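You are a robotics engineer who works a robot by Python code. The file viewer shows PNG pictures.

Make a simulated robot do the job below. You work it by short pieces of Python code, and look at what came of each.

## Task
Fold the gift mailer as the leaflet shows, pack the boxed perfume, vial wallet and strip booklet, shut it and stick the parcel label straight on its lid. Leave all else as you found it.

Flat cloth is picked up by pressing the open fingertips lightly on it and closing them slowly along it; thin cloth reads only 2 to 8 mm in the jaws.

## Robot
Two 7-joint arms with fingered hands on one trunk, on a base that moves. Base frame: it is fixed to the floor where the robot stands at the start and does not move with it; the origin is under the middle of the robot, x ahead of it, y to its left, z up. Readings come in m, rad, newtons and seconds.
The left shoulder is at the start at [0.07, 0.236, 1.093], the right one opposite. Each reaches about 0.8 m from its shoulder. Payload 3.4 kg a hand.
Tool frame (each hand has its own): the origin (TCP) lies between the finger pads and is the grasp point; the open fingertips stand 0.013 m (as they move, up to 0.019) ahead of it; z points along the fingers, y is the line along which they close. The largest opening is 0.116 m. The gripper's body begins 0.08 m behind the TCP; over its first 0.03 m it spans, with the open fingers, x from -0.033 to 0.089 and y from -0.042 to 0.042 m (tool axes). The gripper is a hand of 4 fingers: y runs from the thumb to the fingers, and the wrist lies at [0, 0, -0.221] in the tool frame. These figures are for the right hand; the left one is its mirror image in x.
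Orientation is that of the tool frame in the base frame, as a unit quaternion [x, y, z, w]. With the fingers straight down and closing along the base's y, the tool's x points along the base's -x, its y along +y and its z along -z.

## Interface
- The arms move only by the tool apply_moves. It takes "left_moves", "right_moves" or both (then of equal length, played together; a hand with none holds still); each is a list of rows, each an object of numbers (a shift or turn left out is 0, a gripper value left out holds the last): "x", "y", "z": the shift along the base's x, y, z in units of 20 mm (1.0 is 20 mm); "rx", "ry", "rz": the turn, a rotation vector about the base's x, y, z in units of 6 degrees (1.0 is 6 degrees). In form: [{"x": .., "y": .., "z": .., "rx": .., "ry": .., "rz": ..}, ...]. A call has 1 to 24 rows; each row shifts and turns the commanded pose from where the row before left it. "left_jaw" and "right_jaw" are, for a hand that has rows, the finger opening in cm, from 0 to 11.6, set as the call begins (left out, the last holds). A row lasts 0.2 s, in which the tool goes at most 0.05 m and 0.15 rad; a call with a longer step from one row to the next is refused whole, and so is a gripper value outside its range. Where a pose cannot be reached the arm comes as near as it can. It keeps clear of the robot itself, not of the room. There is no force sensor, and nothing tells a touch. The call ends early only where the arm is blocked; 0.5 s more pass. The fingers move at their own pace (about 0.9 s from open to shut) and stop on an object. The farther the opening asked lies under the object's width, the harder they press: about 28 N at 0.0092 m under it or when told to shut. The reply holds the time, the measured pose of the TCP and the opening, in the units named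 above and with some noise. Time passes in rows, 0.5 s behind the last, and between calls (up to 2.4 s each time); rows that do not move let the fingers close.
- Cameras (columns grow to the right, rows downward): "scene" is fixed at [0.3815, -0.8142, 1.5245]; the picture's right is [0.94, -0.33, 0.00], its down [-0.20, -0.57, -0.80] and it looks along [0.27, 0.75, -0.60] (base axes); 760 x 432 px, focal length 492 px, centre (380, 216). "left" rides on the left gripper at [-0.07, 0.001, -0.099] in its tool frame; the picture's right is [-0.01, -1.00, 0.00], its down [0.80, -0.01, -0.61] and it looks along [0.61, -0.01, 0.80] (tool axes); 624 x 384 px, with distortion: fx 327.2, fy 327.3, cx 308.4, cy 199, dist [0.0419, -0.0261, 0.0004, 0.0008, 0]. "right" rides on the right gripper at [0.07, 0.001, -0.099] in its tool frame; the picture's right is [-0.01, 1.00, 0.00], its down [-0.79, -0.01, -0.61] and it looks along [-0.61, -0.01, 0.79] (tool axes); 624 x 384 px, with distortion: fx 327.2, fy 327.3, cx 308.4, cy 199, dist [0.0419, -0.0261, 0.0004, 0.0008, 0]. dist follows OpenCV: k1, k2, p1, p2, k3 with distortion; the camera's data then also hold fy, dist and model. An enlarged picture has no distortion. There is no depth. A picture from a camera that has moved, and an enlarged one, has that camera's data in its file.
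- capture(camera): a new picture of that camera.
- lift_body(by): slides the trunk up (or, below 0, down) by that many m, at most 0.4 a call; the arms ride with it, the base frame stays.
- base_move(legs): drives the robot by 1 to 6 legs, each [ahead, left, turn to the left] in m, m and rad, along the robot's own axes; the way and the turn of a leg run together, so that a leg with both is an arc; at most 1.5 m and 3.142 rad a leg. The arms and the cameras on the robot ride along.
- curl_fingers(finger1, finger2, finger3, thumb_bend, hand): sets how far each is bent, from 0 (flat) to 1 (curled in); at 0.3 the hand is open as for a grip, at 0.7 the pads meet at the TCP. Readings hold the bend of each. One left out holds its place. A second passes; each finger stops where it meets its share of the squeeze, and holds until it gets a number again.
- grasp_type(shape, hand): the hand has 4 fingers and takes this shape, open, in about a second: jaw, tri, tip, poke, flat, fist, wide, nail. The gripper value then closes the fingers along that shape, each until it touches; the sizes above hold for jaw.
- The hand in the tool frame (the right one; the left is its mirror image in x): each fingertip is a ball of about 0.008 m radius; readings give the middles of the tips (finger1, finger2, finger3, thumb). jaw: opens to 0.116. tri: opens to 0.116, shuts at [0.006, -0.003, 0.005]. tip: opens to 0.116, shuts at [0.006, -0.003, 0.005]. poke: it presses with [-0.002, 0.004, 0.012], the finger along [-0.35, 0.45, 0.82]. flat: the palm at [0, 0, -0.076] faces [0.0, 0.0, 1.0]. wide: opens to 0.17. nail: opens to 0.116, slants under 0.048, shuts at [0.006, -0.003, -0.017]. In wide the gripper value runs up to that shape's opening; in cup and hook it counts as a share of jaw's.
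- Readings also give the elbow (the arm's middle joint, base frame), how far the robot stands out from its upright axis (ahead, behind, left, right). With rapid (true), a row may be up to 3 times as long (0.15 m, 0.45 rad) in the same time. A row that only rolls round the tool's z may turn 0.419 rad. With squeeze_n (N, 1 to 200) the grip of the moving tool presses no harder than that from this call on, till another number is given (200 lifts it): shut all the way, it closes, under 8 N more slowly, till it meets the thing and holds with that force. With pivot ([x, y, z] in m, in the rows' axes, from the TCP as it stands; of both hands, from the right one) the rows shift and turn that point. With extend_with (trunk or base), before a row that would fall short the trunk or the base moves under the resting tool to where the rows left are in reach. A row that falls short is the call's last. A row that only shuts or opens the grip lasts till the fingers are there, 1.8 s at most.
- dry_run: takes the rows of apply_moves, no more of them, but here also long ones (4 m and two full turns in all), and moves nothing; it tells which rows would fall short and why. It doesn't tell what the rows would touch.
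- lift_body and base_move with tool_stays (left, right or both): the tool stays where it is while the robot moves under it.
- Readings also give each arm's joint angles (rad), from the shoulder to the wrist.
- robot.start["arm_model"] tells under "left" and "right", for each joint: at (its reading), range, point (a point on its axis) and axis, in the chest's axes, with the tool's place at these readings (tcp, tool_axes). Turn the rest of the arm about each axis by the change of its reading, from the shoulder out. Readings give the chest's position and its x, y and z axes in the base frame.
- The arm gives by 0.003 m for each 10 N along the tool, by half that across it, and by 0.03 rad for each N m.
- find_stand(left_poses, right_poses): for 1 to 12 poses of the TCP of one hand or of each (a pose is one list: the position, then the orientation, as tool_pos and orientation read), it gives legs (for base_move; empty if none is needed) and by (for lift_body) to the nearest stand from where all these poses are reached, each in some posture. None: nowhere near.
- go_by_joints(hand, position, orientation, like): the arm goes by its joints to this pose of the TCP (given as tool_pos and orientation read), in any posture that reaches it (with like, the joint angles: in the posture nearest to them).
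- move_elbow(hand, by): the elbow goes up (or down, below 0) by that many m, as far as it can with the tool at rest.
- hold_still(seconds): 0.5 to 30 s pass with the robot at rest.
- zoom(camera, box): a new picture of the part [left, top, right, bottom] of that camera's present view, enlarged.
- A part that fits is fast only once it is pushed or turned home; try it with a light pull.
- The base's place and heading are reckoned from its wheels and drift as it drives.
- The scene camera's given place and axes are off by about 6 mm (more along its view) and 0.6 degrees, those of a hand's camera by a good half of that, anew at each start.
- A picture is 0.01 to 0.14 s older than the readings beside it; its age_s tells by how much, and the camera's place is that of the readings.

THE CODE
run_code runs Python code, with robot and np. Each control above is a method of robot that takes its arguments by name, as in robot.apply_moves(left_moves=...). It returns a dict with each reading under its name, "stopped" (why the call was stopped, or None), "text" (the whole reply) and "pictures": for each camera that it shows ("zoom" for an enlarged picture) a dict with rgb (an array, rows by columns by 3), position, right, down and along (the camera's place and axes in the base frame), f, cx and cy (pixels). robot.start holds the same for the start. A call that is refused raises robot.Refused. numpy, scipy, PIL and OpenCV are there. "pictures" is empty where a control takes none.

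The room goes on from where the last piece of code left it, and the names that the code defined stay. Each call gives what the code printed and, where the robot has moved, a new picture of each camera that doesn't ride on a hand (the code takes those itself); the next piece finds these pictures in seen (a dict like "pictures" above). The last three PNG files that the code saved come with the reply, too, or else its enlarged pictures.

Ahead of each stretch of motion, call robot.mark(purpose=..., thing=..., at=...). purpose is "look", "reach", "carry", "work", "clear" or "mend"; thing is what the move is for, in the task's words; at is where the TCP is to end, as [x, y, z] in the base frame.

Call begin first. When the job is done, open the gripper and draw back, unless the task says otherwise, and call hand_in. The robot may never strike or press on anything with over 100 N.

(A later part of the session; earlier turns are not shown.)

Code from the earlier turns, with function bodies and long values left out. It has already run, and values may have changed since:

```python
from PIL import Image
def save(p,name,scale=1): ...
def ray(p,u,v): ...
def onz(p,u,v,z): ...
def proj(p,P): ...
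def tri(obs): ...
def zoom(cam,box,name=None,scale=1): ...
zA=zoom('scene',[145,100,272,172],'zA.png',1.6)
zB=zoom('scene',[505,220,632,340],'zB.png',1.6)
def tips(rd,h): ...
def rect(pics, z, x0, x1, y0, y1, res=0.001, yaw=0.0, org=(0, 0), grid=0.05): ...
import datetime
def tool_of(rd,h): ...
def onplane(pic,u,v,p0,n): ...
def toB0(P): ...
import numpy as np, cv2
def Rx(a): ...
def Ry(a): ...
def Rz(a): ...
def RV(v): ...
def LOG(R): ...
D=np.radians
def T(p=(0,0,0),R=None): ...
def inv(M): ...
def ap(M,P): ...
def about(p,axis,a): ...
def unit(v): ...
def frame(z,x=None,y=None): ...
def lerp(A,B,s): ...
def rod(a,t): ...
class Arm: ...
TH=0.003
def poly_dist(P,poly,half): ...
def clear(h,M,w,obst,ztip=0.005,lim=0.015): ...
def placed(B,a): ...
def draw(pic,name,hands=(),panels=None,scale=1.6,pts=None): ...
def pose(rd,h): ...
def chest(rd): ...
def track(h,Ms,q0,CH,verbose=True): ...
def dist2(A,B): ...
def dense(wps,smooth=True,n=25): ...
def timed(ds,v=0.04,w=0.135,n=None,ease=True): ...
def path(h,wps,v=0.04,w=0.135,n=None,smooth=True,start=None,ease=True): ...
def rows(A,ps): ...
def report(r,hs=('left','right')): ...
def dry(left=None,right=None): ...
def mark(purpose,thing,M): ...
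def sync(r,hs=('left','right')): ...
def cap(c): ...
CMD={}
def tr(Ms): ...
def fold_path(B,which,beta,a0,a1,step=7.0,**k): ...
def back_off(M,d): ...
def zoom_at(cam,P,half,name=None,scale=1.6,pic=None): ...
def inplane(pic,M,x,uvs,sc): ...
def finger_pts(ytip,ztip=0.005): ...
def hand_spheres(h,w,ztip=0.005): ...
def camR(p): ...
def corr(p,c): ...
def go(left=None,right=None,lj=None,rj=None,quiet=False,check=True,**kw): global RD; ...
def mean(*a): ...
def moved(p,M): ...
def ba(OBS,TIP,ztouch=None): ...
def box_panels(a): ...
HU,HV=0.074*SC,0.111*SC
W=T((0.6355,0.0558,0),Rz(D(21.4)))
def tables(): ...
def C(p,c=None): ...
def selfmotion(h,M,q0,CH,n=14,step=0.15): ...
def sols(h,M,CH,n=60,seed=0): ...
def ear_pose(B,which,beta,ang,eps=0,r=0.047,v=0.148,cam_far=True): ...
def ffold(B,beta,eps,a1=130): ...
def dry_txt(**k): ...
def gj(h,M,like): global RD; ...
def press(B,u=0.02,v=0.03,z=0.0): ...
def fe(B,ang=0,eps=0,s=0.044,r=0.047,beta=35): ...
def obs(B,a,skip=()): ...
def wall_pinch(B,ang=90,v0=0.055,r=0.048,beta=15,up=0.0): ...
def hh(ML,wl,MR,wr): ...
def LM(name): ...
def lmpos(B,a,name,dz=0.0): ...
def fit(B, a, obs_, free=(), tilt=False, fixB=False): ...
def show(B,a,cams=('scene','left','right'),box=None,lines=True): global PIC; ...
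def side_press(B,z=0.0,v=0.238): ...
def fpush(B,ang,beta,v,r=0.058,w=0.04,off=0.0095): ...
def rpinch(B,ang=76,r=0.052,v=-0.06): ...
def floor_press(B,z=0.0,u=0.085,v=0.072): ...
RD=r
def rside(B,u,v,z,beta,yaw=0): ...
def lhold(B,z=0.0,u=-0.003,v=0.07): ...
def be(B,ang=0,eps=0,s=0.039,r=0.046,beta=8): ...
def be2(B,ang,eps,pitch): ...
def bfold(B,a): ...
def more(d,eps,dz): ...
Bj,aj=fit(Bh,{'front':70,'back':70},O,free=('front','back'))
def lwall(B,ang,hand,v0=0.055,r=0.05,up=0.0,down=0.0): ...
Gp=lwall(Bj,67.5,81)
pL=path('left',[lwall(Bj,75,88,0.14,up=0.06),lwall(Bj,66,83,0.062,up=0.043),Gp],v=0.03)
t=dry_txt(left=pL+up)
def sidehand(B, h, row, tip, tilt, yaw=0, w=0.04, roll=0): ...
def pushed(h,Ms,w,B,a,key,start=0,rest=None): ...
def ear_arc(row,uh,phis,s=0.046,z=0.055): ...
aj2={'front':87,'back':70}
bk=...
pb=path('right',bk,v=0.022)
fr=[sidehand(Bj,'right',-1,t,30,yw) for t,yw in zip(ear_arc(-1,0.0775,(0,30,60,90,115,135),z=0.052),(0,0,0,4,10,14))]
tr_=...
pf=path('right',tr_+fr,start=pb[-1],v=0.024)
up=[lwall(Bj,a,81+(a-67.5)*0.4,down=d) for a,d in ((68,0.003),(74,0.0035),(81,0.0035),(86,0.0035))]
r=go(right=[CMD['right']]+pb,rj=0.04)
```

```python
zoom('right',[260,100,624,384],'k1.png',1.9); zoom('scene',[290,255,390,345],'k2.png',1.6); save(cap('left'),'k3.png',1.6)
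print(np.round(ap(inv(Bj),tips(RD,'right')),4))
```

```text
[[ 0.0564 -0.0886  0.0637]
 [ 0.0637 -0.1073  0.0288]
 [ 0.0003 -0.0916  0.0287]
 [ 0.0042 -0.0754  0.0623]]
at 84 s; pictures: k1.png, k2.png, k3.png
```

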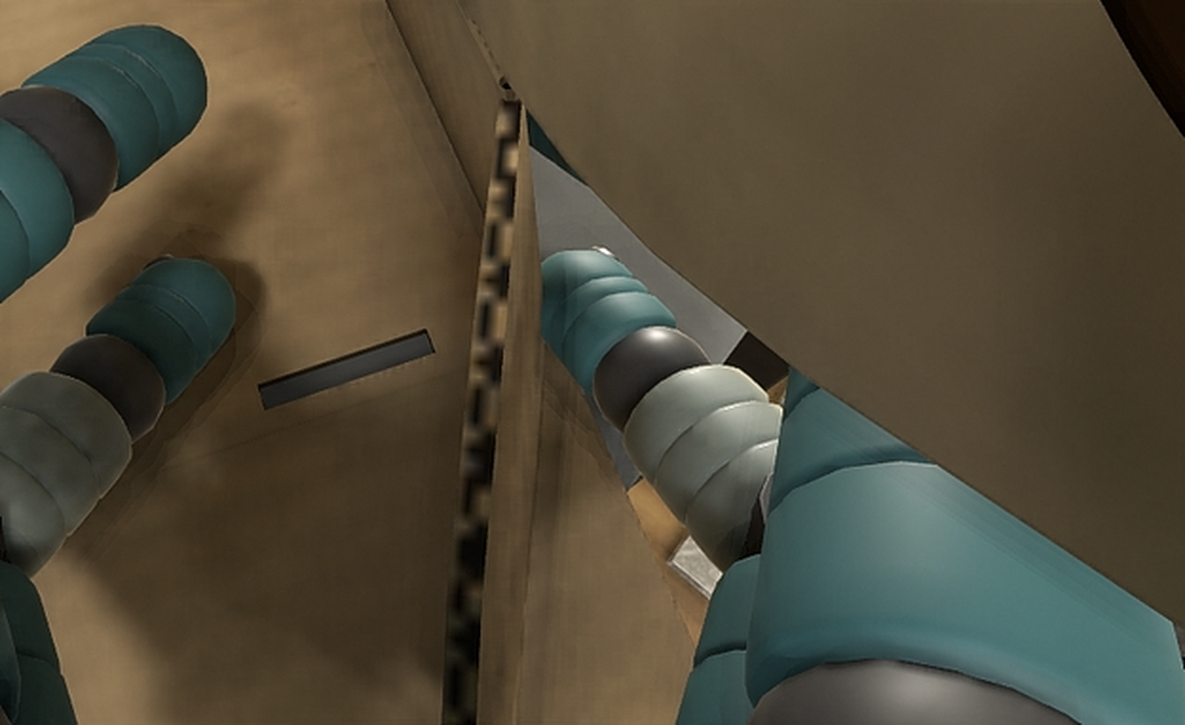

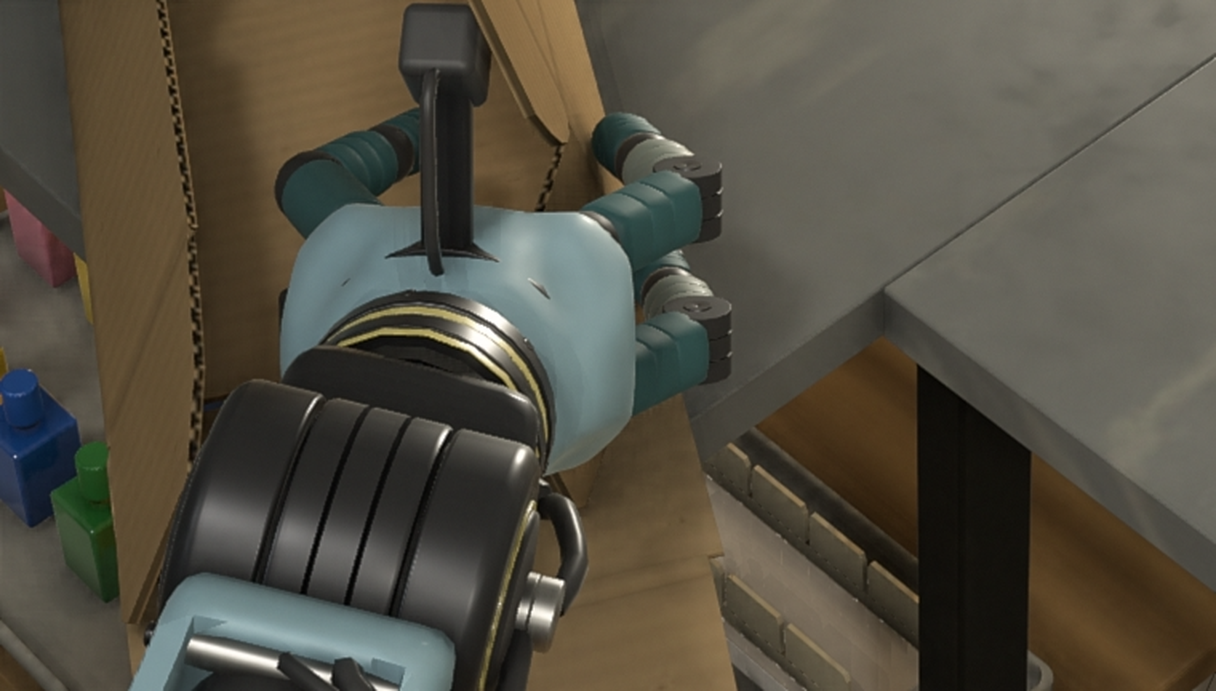

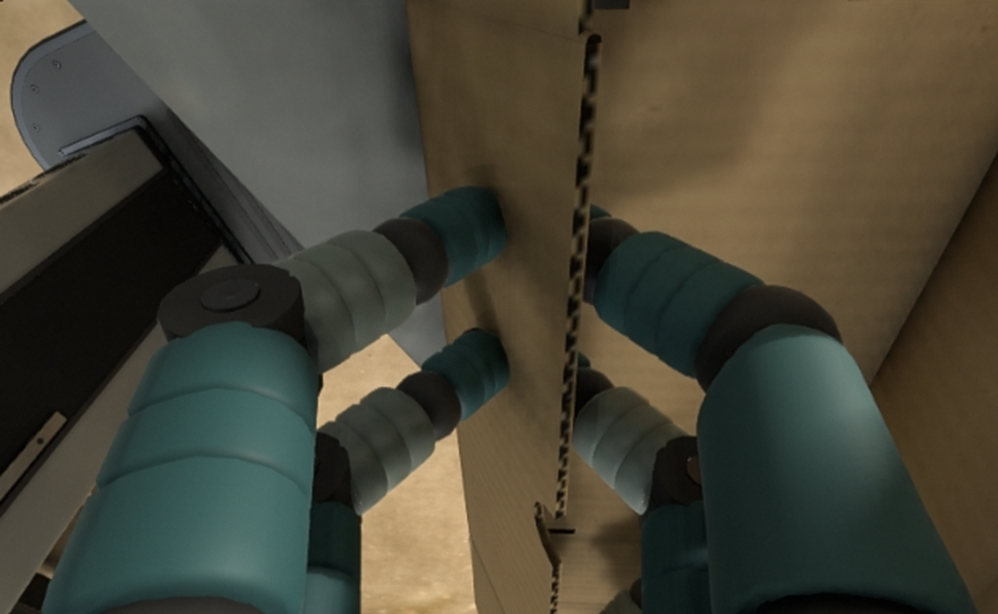

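```python
wp=[sidehand(Bj,'right',1,(0.048,0.125,0.061),22,-5),sidehand(Bj,'right',1,(0.07,0.155,0.058),20,0),sidehand(Bj,'right',1,(0.118,0.168,0.054),20,0)]
p=path('right',wp,v=0.022)
mark('mend','gift mailer right back ear',p[-1])
r=go(right=p); report(r,['left'])
show(Bj,{'front':86,'back':68},box=[230,160,450,390])
```

```text
right pos [ 0.5692 -0.2018  0.7982] err mm [-0.2 -0.6 -0.2] deg [ 0.   0.3 -0.1] w 0.0395 q [-0.    1.11 -0.4   1.79  2.34 -0.78  0.  ]
t 86.7 stopped None chest z 1.0937
left pos [0.4405 0.0549 0.8144] err mm [ 1.2 -1.3  2. ] deg [-0.3 -0.1 -0. ] w 0.0036 q [ 1.3   0.66 -1.49  2.09  1.32 -1.58 -2.1 ]
t 86.7 stopped None chest z 1.0937
at 87 s; pictures: scene, v_scene.png, v_left.png, v_right.png
```

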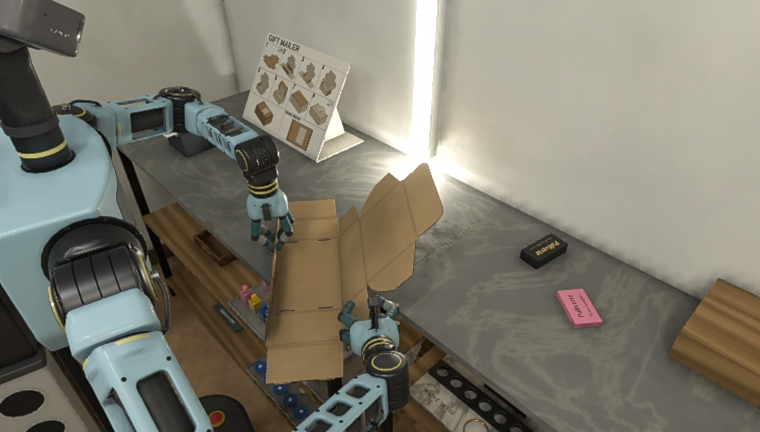

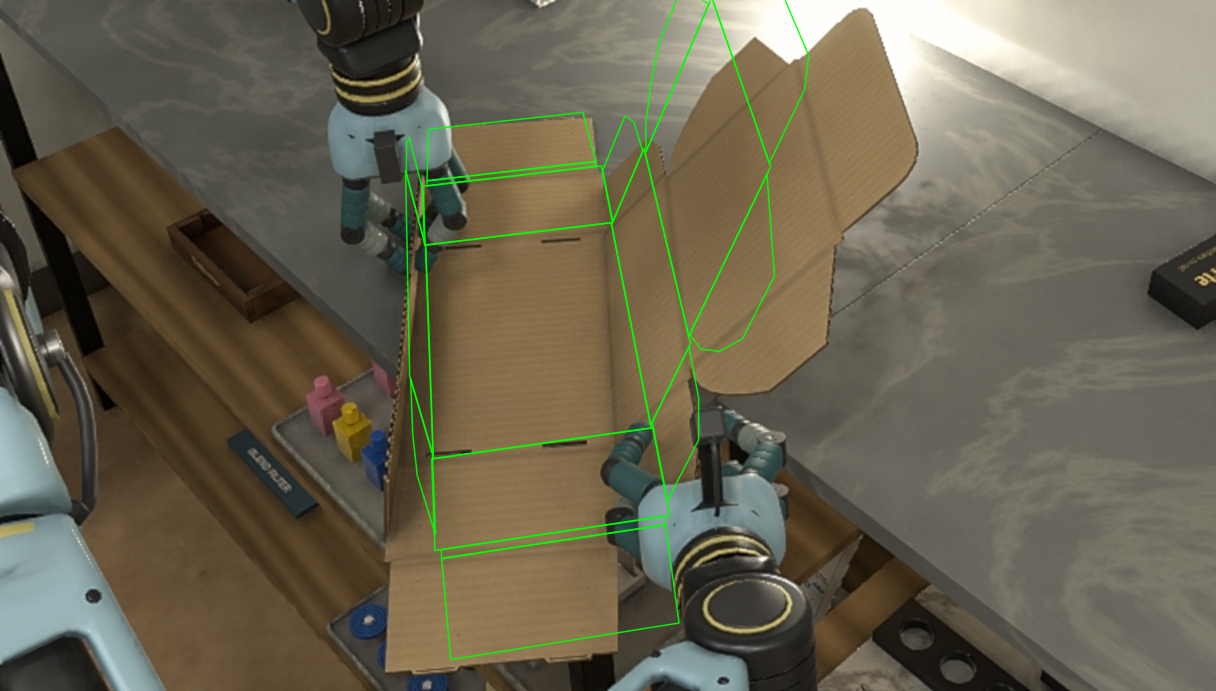

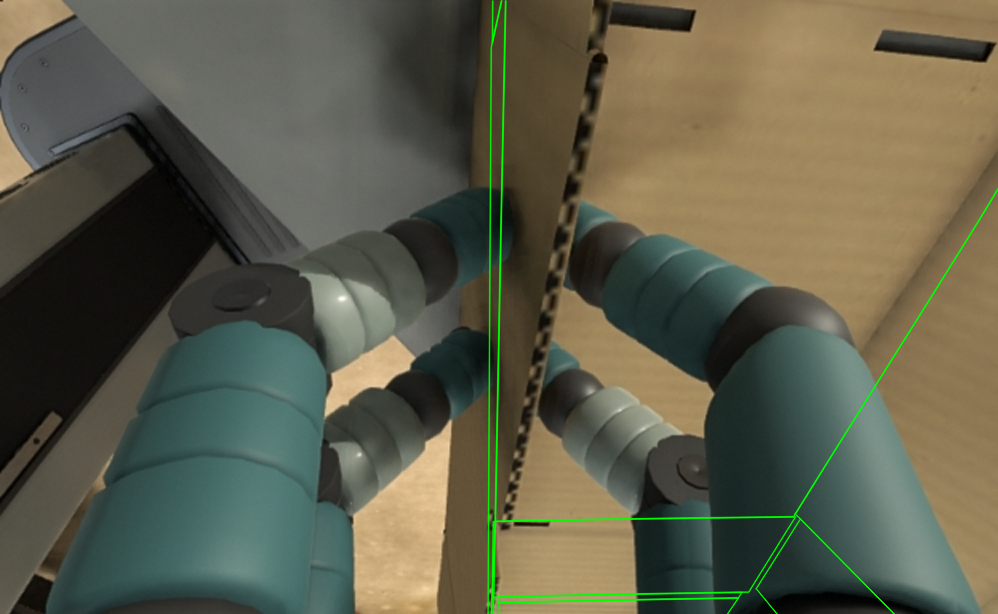

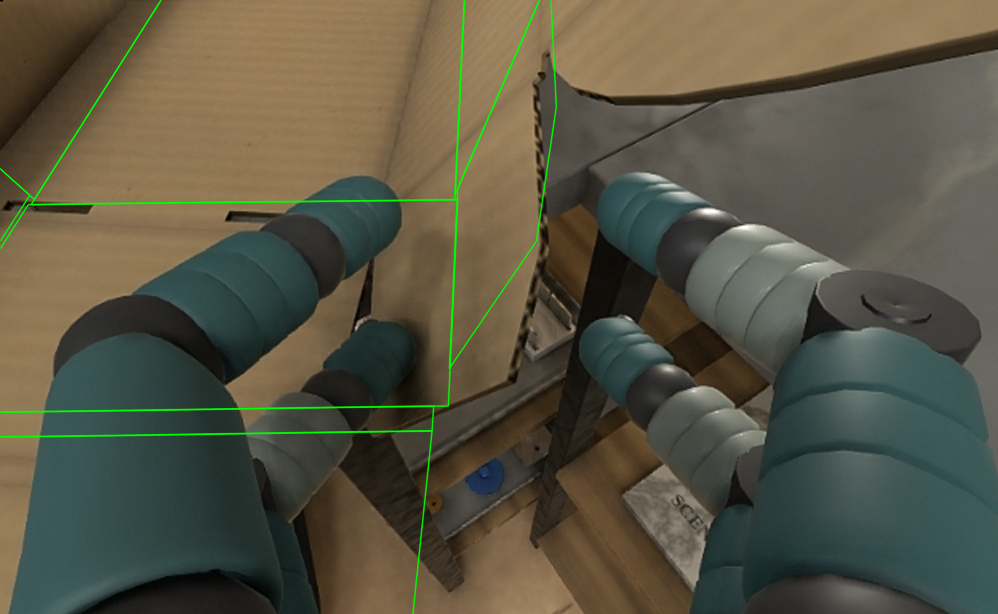

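```python
S,L_,R_=PIC['scene'],PIC['left'],PIC['right']
O=[(S,1.6,'slotFR',(449,453)),(S,1.6,'slotBR',(564,443)),(S,1.6,'slotFL',(462,247)),(S,1.6,'slotBL',(561,240)),(L_,1.6,'slotBL',(934,46)),(R_,1.6,'slotFR',(48,207)),(S,1.6,'inFR',(386,671)),
(S,1.6,'wingAR',(828,343)),(S,1.6,'lidTopR',(841,240)),(S,1.6,'wingAL',(755,38)),(R_,1.6,'backTopR',(540,74)),(R_,1.6,'beAR',(514,381)),(L_,1.6,'frontTopL',(598,58)),(S,1.6,'flapTL',(866,10))]
Bk,ak=fit(Bj@T((0,0,0),Rz(D(-7))),{'front':95,'back':50},O,free=('front','back','lid','beR'))
print(clear('right',pose(RD,'right'),0.04,placed(Bk,ak),lim=0.02))
print(RD['left_fingertips'],RD['right_fingertips'])
zoom('right',[180,130,380,290],'k1.png',1.9)
```

```text
box W [-0.161  -0.0137  0.7605] yaw -35.2 tilt [0. 0.] {'front': 100.1, 'back': 46.0, 'lid': 2.1, 'beR': -11.3}
resid mm {'slotFR': 5.8, 'slotBR': 1.4, 'slotFL': 0.9, 'slotBL': 3.9, 'inFR': 2.5, 'wingAR': 2.4, 'lidTopR': 1.4, 'wingAL': 2.3, 'backTopR': 1.7, 'beAR': 2.4, 'frontTopL': 2.4, 'flapTL': 3.1}
[('beR', 'f-1-1_2', 0), ('wingR', 'f+1+1_2', 13), ('outR', 'f-1-1_2', 15), ('spR', 'f-1-1_1', 18), ('inR', 'f-1-1_1', 19)]
[[-0.0185, 0.0038, 0.0032], [0.0192, 0.0069, 0.0032], [0.0196, -0.0044, 0.0045], [-0.0185, -0.0092, 0.0023]] [[0.0198, 0.0278, 0.0045], [-0.0193, 0.0283, 0.0046], [-0.0183, -0.0292, 0.0049], [0.0188, -0.0276, 0.0049]]
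at 87 s; pictures: k1.png
```

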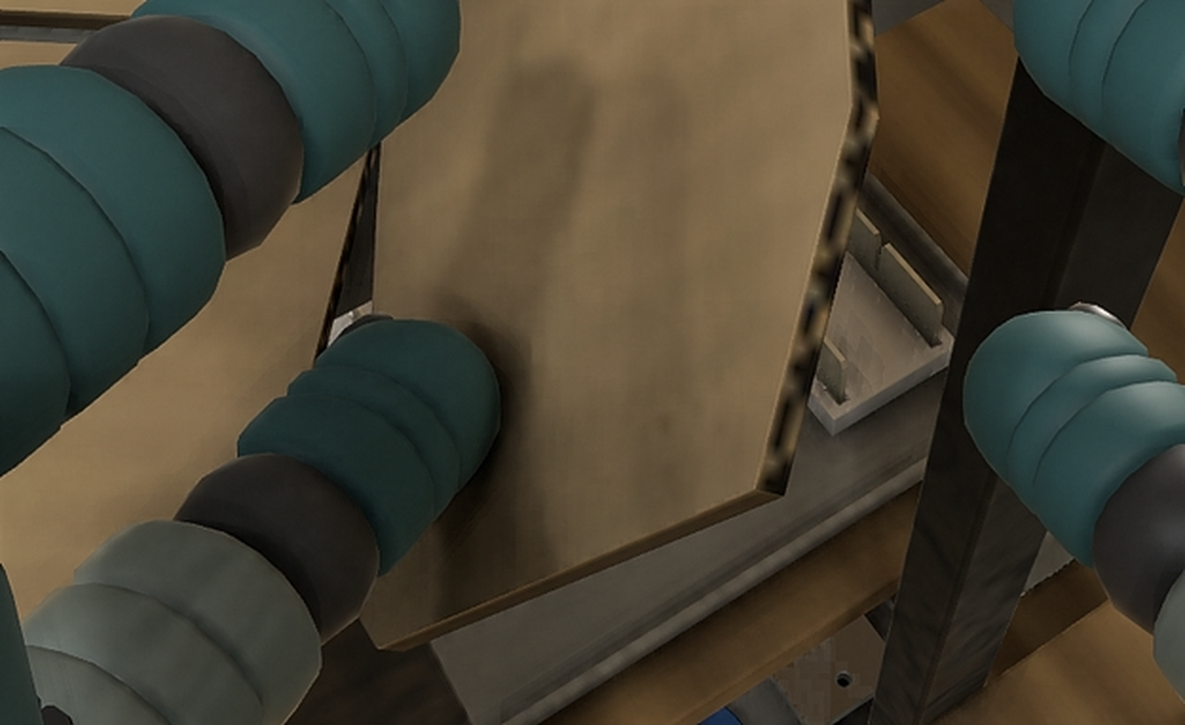

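```python
def earhand(B,h,which,alpha,phi,s=0.05,r=0.047,w=0.04,yaw=0,tilt=0,gap=0.0095):
    sd=1 if h=='left' else -1; k=1 if which=='back' else -1; a=D(alpha); p=D(phi)
    er=np.array([k*np.cos(a),0,np.sin(a)]); n=np.array([-k*np.sin(a),0,np.cos(a)]); o=np.array([0,sd,0.])
    P=np.array([k*HU,0,TH/2])+r*er+o*(HV+s*np.cos(p)+gap*np.sin(p))+n*(s*np.sin(p)-gap*np.cos(p))
    z=(-o*np.cos(D(yaw))-n*np.sin(D(yaw)))*np.cos(D(tilt))-er*np.sin(D(tilt))
    R=frame(z,x=-sd*er); ys=-np.sign(R[:,1]@n)
    return B@T(P-R@[0,ys*(w/2+0.008),0.005],R)
ML=pose(RD,'left'); pin_=ap(inv(Bk),tips(RD,'left').mean(0)); print('pinch',np.round(pin_,4))
rL=np.hypot(pin_[0]+HU,pin_[2]-TH/2); vL=pin_[1]; print(rL)
pL=[lwall(Bk,a,hd,vL,rL,down=0.004) for a,hd in ((95,88),(88,87),(82,86),(78,85))]
ph=[(-4,0,7),(12,0,6),(35,0,4),(60,0,2),(85,3,0),(110,8,0),(132,13,0),(148,17,0)]
bk=[earhand(Bk,'right','back',60,p,yaw=y,tilt=t) for p,y,t in ph]
p0=path('right',[bk[0]],v=0.015,n=4); pb=path('right',bk[1:],start=bk[0],v=0.018)
print(len(p0),len(pb),pushed('right',p0+pb,0.04,Bk,{'front':78,'back':58},'beR'))
print([clear('right',M,0.04,obs(Bk,{'front':78,'back':58},('beR',)),lim=0.005) for M in p0+pb])
print(dry_txt(left=pL+[pL[-1]]*(len(p0+pb)-4),right=p0+pb))
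```

```text
pinch [-0.0646  0.0562  0.0506]
0.050142359006739516
6 9 [36, 42, 46, 50, 52, 52, 56, 56, 56, 68, 86, 102, 120, 138, 148]
[[], [], [], [], [], [], [], [], [], [], [], [], [], [], []]
every row is in reach
at 87 s; pictures: scene
```

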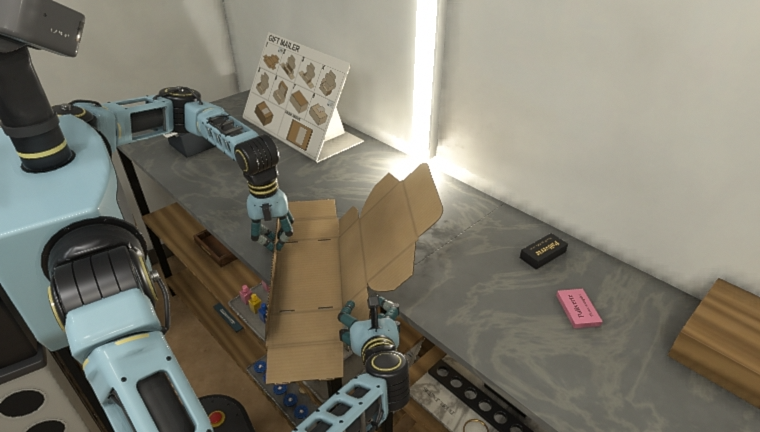

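```python
import inspect
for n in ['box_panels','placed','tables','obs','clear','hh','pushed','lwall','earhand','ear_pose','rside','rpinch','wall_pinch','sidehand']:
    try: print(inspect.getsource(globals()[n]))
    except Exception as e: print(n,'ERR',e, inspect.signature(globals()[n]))
print(np.round(inv(W)@Bk,4)); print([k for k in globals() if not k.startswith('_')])
```

```text
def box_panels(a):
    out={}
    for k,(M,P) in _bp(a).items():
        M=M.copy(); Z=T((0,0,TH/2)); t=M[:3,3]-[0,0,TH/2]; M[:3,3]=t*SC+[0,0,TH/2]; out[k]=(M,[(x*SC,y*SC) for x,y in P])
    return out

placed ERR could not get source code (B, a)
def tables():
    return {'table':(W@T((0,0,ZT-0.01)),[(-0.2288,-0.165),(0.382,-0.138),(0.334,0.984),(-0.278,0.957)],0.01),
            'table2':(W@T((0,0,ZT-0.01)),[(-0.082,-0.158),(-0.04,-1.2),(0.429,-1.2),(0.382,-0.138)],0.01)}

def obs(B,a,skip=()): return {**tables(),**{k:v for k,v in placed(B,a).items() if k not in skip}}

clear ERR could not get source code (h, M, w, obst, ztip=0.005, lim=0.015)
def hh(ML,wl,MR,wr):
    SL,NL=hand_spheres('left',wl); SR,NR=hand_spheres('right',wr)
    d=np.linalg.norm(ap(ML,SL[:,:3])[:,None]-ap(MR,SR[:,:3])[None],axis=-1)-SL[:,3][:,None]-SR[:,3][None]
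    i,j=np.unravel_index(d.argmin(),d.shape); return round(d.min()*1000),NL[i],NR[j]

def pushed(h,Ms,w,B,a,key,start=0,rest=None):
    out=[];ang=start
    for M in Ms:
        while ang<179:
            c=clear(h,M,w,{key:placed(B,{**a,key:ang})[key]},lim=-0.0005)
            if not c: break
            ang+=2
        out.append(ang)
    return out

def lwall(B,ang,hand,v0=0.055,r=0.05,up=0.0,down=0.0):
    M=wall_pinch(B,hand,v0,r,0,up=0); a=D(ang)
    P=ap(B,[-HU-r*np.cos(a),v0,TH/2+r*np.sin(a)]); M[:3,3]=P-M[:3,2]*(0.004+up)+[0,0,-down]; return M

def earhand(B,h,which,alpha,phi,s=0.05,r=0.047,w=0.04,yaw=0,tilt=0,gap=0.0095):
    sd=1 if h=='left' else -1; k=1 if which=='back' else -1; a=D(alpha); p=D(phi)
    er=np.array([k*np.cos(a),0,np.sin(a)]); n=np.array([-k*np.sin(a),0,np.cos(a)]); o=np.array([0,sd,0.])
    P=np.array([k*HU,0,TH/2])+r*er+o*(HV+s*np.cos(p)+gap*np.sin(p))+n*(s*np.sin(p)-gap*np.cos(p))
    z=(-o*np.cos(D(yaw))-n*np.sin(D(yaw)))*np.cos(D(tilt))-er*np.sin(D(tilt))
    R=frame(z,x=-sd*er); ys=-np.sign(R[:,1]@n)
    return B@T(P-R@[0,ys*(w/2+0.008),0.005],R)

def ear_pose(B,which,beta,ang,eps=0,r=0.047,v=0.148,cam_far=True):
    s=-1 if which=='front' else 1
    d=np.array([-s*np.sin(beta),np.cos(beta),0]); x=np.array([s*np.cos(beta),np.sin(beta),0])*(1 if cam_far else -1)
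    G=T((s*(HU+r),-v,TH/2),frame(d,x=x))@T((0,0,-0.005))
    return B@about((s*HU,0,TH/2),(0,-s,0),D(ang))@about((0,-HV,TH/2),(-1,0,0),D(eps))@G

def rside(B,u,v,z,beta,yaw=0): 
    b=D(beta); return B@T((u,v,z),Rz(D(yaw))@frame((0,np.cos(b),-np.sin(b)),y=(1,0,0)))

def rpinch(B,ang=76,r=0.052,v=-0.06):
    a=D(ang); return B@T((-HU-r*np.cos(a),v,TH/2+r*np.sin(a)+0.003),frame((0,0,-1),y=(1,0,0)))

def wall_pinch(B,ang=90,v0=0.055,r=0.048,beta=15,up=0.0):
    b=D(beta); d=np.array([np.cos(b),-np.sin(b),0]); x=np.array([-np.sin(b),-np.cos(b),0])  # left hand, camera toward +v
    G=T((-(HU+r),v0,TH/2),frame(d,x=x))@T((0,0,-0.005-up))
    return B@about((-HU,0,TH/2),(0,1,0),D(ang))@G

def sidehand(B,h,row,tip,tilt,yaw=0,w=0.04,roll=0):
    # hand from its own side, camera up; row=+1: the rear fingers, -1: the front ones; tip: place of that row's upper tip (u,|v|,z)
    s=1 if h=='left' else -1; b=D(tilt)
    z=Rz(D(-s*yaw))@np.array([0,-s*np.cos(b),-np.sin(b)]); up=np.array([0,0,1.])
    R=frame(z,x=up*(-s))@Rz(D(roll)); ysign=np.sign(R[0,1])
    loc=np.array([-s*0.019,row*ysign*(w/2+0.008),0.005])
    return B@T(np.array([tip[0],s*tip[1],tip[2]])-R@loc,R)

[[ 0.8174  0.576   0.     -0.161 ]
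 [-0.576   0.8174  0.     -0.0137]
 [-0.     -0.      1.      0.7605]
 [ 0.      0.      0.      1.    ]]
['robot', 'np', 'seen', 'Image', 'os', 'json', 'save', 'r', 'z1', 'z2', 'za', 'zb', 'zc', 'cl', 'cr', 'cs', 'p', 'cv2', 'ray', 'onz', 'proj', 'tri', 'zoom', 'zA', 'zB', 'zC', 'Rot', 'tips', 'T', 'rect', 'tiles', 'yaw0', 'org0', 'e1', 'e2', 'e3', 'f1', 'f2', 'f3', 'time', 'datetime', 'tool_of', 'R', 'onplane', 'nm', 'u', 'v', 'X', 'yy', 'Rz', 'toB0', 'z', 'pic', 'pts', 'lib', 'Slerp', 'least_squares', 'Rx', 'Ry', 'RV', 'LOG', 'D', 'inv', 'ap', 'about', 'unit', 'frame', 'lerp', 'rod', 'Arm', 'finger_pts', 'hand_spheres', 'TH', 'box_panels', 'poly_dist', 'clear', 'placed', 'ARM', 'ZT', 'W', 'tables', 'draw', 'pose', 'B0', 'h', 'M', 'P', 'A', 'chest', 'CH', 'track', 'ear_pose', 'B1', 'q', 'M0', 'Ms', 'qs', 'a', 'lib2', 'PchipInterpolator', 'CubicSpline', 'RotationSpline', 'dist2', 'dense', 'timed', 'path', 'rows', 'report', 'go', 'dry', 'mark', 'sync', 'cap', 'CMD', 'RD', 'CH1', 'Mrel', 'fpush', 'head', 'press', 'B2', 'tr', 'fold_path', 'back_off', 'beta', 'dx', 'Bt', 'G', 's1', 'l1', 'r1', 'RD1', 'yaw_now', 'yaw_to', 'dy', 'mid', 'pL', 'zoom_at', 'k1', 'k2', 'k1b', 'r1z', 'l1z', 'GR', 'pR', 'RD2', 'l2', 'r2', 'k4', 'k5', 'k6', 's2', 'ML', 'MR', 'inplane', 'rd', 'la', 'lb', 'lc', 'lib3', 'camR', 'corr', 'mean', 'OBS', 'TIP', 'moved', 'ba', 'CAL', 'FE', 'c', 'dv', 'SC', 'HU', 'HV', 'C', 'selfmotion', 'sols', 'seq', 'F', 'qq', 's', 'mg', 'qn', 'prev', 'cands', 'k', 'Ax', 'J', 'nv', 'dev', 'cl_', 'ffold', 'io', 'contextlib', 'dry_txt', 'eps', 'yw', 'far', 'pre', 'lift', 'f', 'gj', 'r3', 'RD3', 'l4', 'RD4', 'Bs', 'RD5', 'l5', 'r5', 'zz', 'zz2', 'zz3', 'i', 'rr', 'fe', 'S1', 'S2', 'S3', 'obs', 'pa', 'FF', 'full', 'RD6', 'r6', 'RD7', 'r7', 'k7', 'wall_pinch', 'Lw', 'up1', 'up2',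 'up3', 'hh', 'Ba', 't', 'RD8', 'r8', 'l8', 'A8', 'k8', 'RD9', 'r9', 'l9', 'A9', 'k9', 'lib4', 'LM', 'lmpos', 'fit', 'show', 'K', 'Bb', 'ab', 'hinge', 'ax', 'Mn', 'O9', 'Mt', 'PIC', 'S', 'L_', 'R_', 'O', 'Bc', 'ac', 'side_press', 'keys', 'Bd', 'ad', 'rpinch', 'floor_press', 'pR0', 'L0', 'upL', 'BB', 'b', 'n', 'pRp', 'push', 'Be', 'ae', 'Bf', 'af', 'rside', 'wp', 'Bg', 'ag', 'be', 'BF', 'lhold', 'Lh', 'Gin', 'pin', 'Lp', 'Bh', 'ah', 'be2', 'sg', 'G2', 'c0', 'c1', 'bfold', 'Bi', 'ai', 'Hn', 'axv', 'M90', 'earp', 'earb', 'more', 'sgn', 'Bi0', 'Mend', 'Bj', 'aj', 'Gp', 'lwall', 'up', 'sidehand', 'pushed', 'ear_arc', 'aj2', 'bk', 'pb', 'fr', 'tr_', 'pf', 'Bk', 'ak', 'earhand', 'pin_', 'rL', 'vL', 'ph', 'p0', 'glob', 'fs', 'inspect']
at 87 s; pictures: none, as the robot has not moved
```

```python
print(ak, rL, vL, len(pL), len(p0), len(pb)); print(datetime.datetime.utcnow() if hasattr(datetime,'datetime') else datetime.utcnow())
show(Bk,ak,lines=False)
```

```text
{'front': np.float64(100.05836752617562), 'back': np.float64(45.958362990487316), 'lid': np.float64(2.1417751353028978), 'beR': np.float64(-11.320344203638259)} 0.050142359006739516 0.05621911326633584 4 6 9
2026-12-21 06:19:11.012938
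at 87 s; pictures: v_scene.png, v_left.png, v_right.png
```

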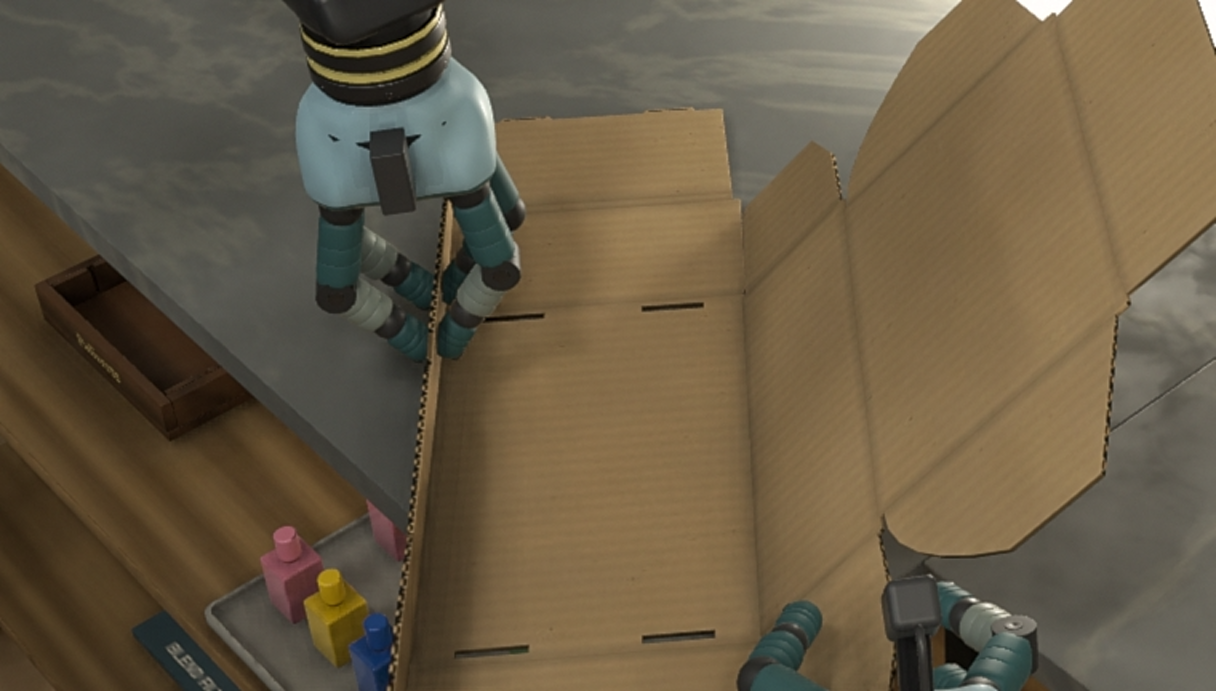

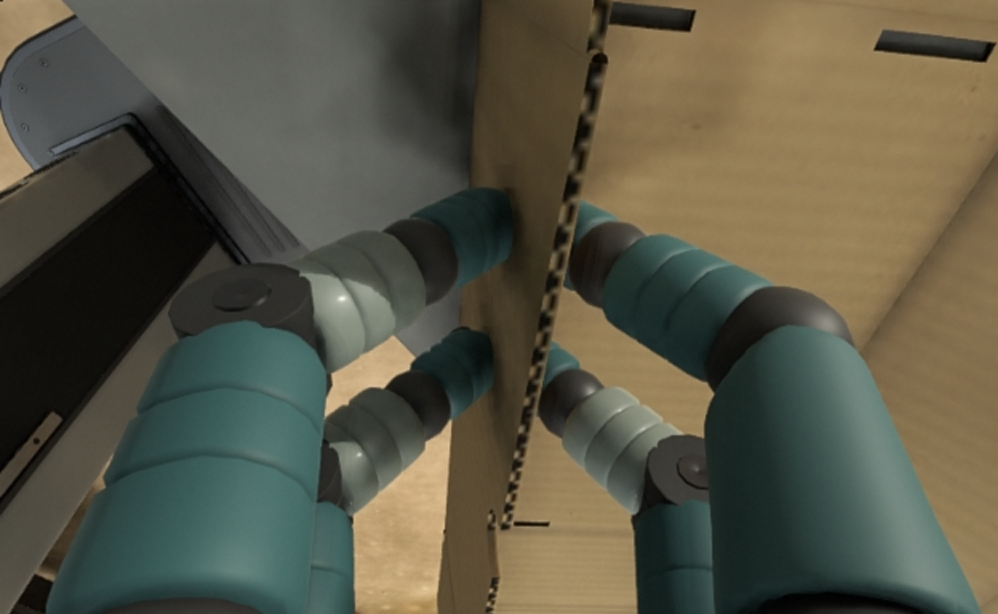

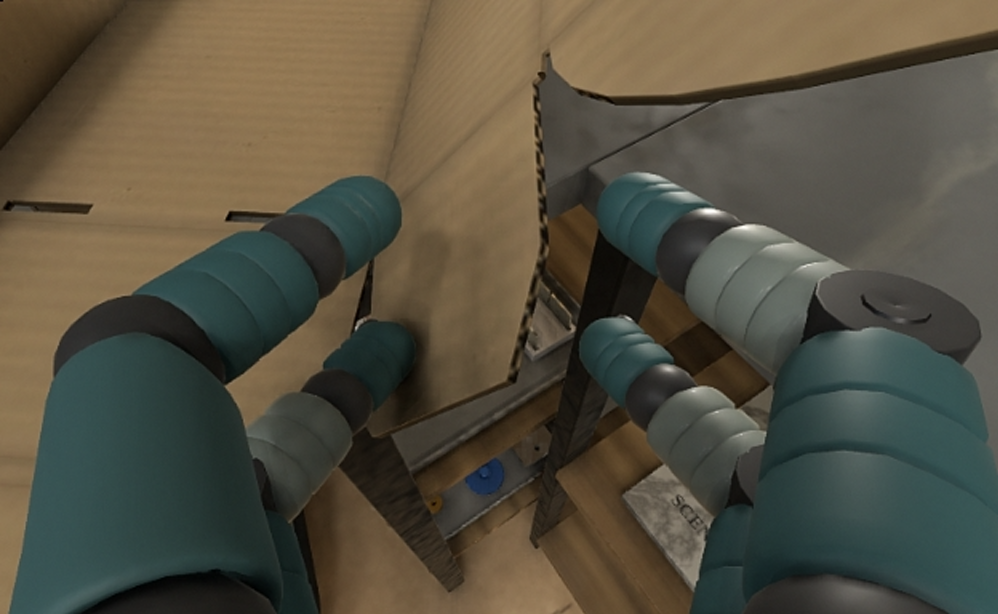

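```python
s=cap('scene'); Image.fromarray(s['rgb']).resize((1520,864),Image.LANCZOS).save('full.png')
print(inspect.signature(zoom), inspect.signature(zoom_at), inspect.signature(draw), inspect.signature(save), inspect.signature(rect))
print(zA['rgb'].shape, zB['rgb'].shape)
Image.fromarray(zA['rgb']).resize((1520,864),Image.LANCZOS).save('zA.png')
Image.fromarray(zB['rgb']).resize((1520,864),Image.LANCZOS).save('zB.png')
```

```text
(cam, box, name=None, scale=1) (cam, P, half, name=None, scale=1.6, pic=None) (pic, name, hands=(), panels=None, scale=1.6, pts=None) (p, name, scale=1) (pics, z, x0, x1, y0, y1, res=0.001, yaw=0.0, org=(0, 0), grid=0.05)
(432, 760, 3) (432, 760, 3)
at 87 s; pictures: full.png, zA.png, zB.png
```

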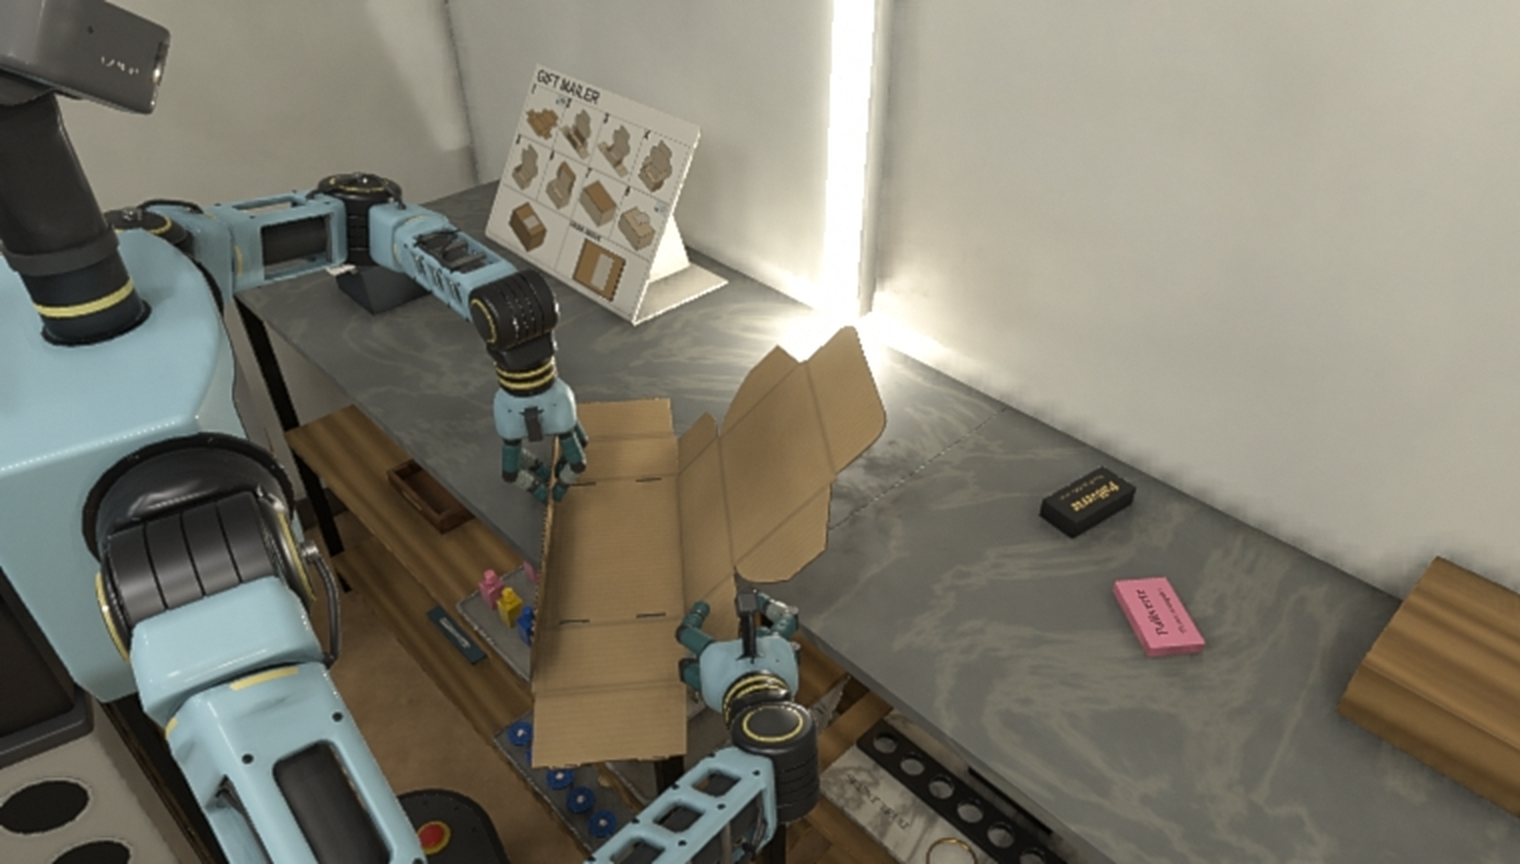

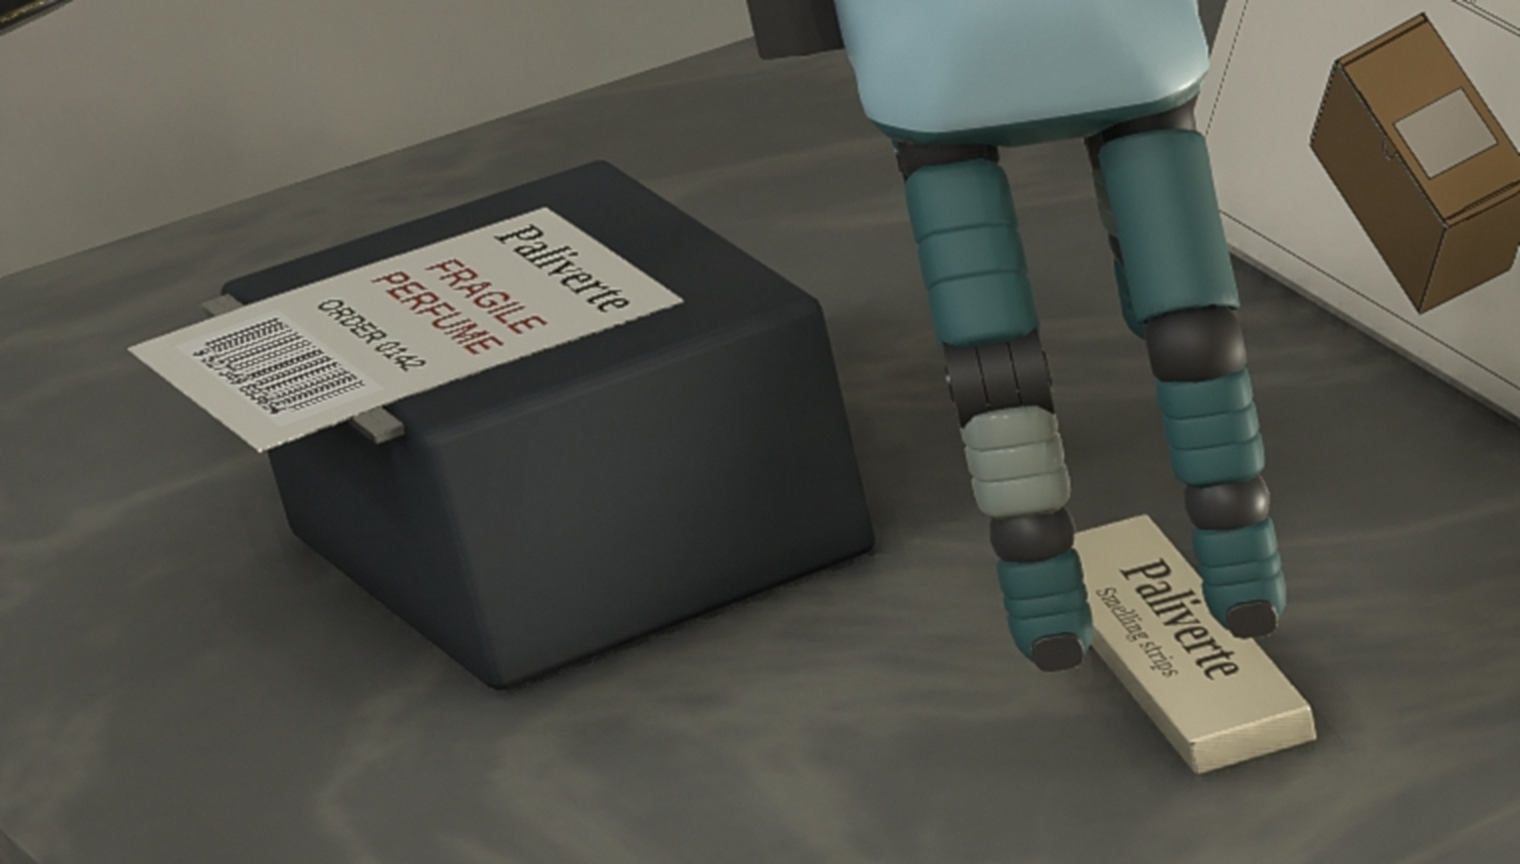

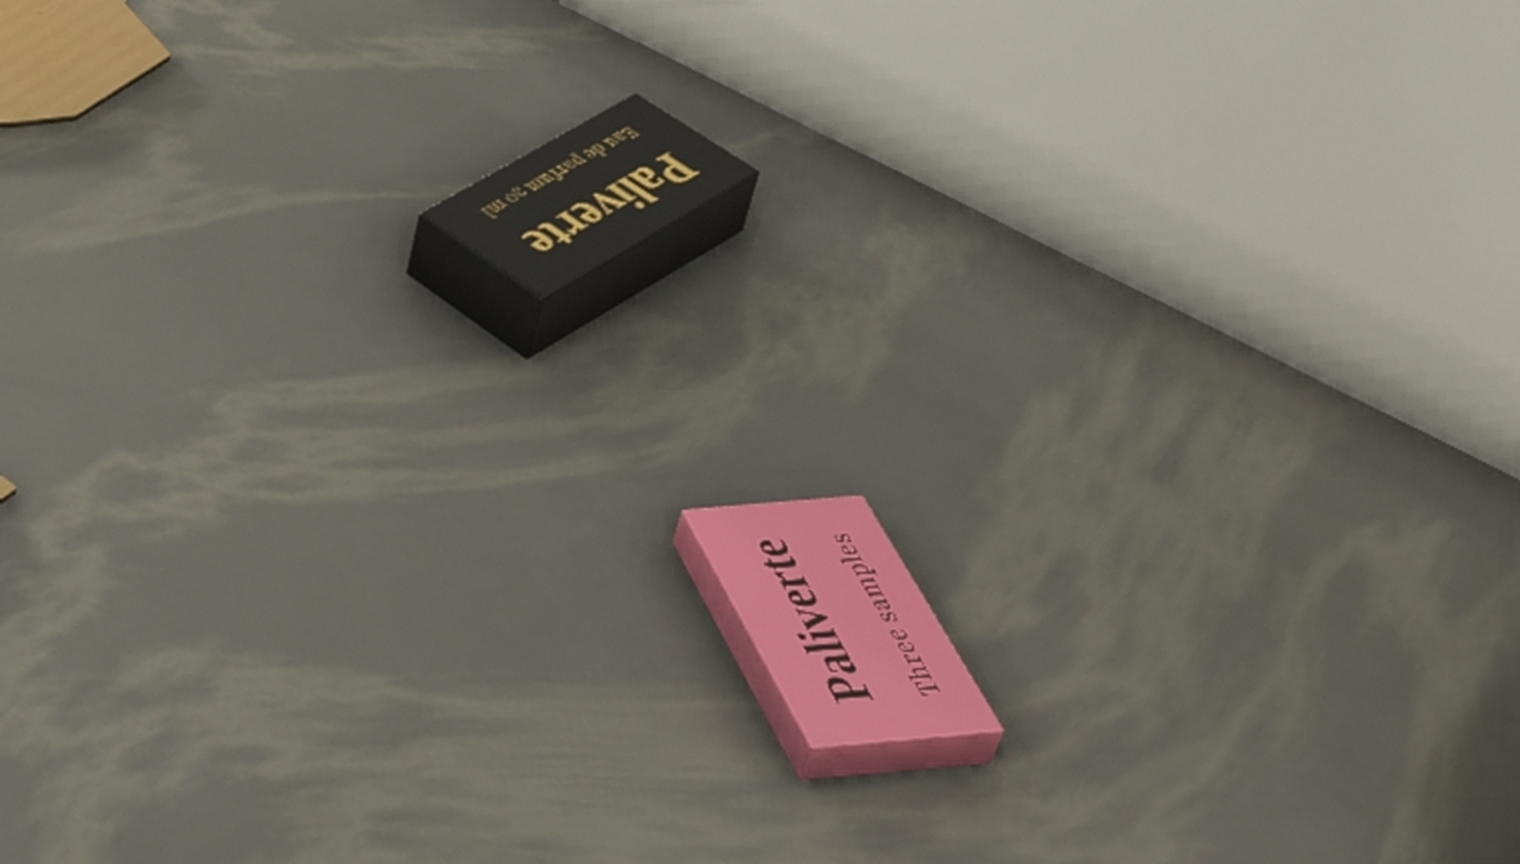

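```python
p=zoom('scene',[235,25,365,170]); Image.fromarray(p['rgb']).resize((int(p['rgb'].shape[1]*2.2),int(p['rgb'].shape[0]*2.2)),Image.LANCZOS).save('leaf.png')
for nm,ps,h in (('pL',pL,'left'),('p0',p0,'right'),('pb',pb,'right')):
    print(nm)
    for M in ps:
        X=inv(Bk)@M; print(np.round(X[:3,3],3),'z',np.round(X[:3,2],2),'x',np.round(X[:3,0],2))
print('CMD R',np.round((inv(Bk)@CMD['right'])[:3],3)); print('CMD L',np.round((inv(Bk)@CMD['left'])[:3],3))
print(RD['text'])
```

```text
pL
[-0.07   0.056  0.051] z [ 0.03 -0.   -1.  ] x [ 0. -1. -0.]
[-0.077  0.056  0.052] z [ 0.05  0.   -1.  ] x [ 0. -1. -0.]
[-0.082  0.056  0.051] z [ 0.07 -0.   -1.  ] x [ 0. -1. -0.]
[-0.085  0.056  0.051] z [ 0.09 -0.   -1.  ] x [ 0. -1. -0.]
p0
[ 0.117 -0.162  0.039] z [-0.08  0.95 -0.32] x [0.03 0.32 0.95]
[ 0.11  -0.163  0.042] z [-0.09  0.96 -0.27] x [0.14 0.28 0.95]
[ 0.103 -0.164  0.044] z [-0.09  0.97 -0.22] x [0.24 0.24 0.94]
[ 0.096 -0.165  0.046] z [-0.08  0.98 -0.18] x [0.34 0.2  0.92]
[ 0.09  -0.166  0.049] z [-0.07  0.99 -0.13] x [0.44 0.15 0.89]
[ 0.085 -0.166  0.05 ] z [-0.06  0.99 -0.11] x [0.5  0.12 0.86]
pb
[ 0.076 -0.168  0.055] z [-0.05  0.99 -0.1 ] x [0.5  0.11 0.86]
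[ 0.061 -0.166  0.064] z [-0.04  1.   -0.07] x [0.5  0.08 0.86]
[ 0.048 -0.158  0.071] z [-0.03  1.   -0.04] x [0.5  0.05 0.86]
[ 0.038 -0.145  0.077] z [-0.01  1.   -0.03] x [0.5  0.03 0.87]
[ 0.031 -0.13   0.081] z [ 0.04  1.   -0.03] x [0.5  0.   0.87]
[ 0.03  -0.112  0.081] z [ 0.1   0.99 -0.05] x [ 0.5  -0.    0.87]
[ 0.032 -0.095  0.081] z [ 0.15  0.98 -0.09] x [0.5  0.   0.87]
[ 0.038 -0.079  0.077] z [ 0.21  0.97 -0.12] x [0.5  0.   0.87]
[ 0.044 -0.071  0.074] z [ 0.25  0.96 -0.15] x [0.5  0.   0.87]
CMD R [[-0.029  0.996 -0.08   0.121]
 [ 0.341  0.085  0.936 -0.161]
 [ 0.94   0.    -0.342  0.038]]
CMD L [[ 0.085 -0.996  0.028 -0.067]
 [-0.996 -0.085  0.002  0.058]
 [ 0.    -0.028 -1.     0.052]]
clock: 86.7
left_tool_pos: [0.4405, 0.0549, 0.8144]
left_orientation: [-0.65, 0.76, -0.013, 0.008]
left_width: 0.0036
left_shape: jaw
left_bend: [0.72, 0.71, 0.71, 0.68]
left_fingertips: [[-0.0185, 0.0038, 0.0032], [0.0192, 0.0069, 0.0032], [0.0196, -0.0044, 0.0045], [-0.0185, -0.0092, 0.0023]]
left_joint angles: [1.299, 0.663, -1.491, 2.087, 1.316, -1.581, -2.098]
left_elbow: [0.2952, 0.3294, 1.0322]
right_tool_pos: [0.5692, -0.2018, 0.7982]
right_orientation: [0.624, 0.531, 0.435, -0.374]
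right_width: 0.0395
right_shape: jaw
right_bend: [0.56, 0.57, 0.56, 0.56]
right_fingertips: [[0.0198, 0.0278, 0.0045], [-0.0193, 0.0283, 0.0046], [-0.0183, -0.0292, 0.0049], [0.0188, -0.0276, 0.0049]]
right_joint angles: [-0.002, 1.114, -0.398, 1.792, 2.342, -0.785, 0.0]
right_elbow: [0.2847, -0.551, 0.9622]
right joints allow a turn about the tool's z of: [3.316, -3.142]
trunk travel left (down, up): [-0.6, 0.34]
robot x, y, heading: [0.0902, -0.104, 0.212]
stands out: [0.5, 0.263, 0.442, 0.55]
chest position: [0.0894, -0.1064, 1.0937]
chest axes: [[0.9773, 0.2119, -0.0015], [-0.2119, 0.9773, 0.0008], [0.0016, -0.0005, 1.0]]
at 87 s; pictures: leaf.png
```

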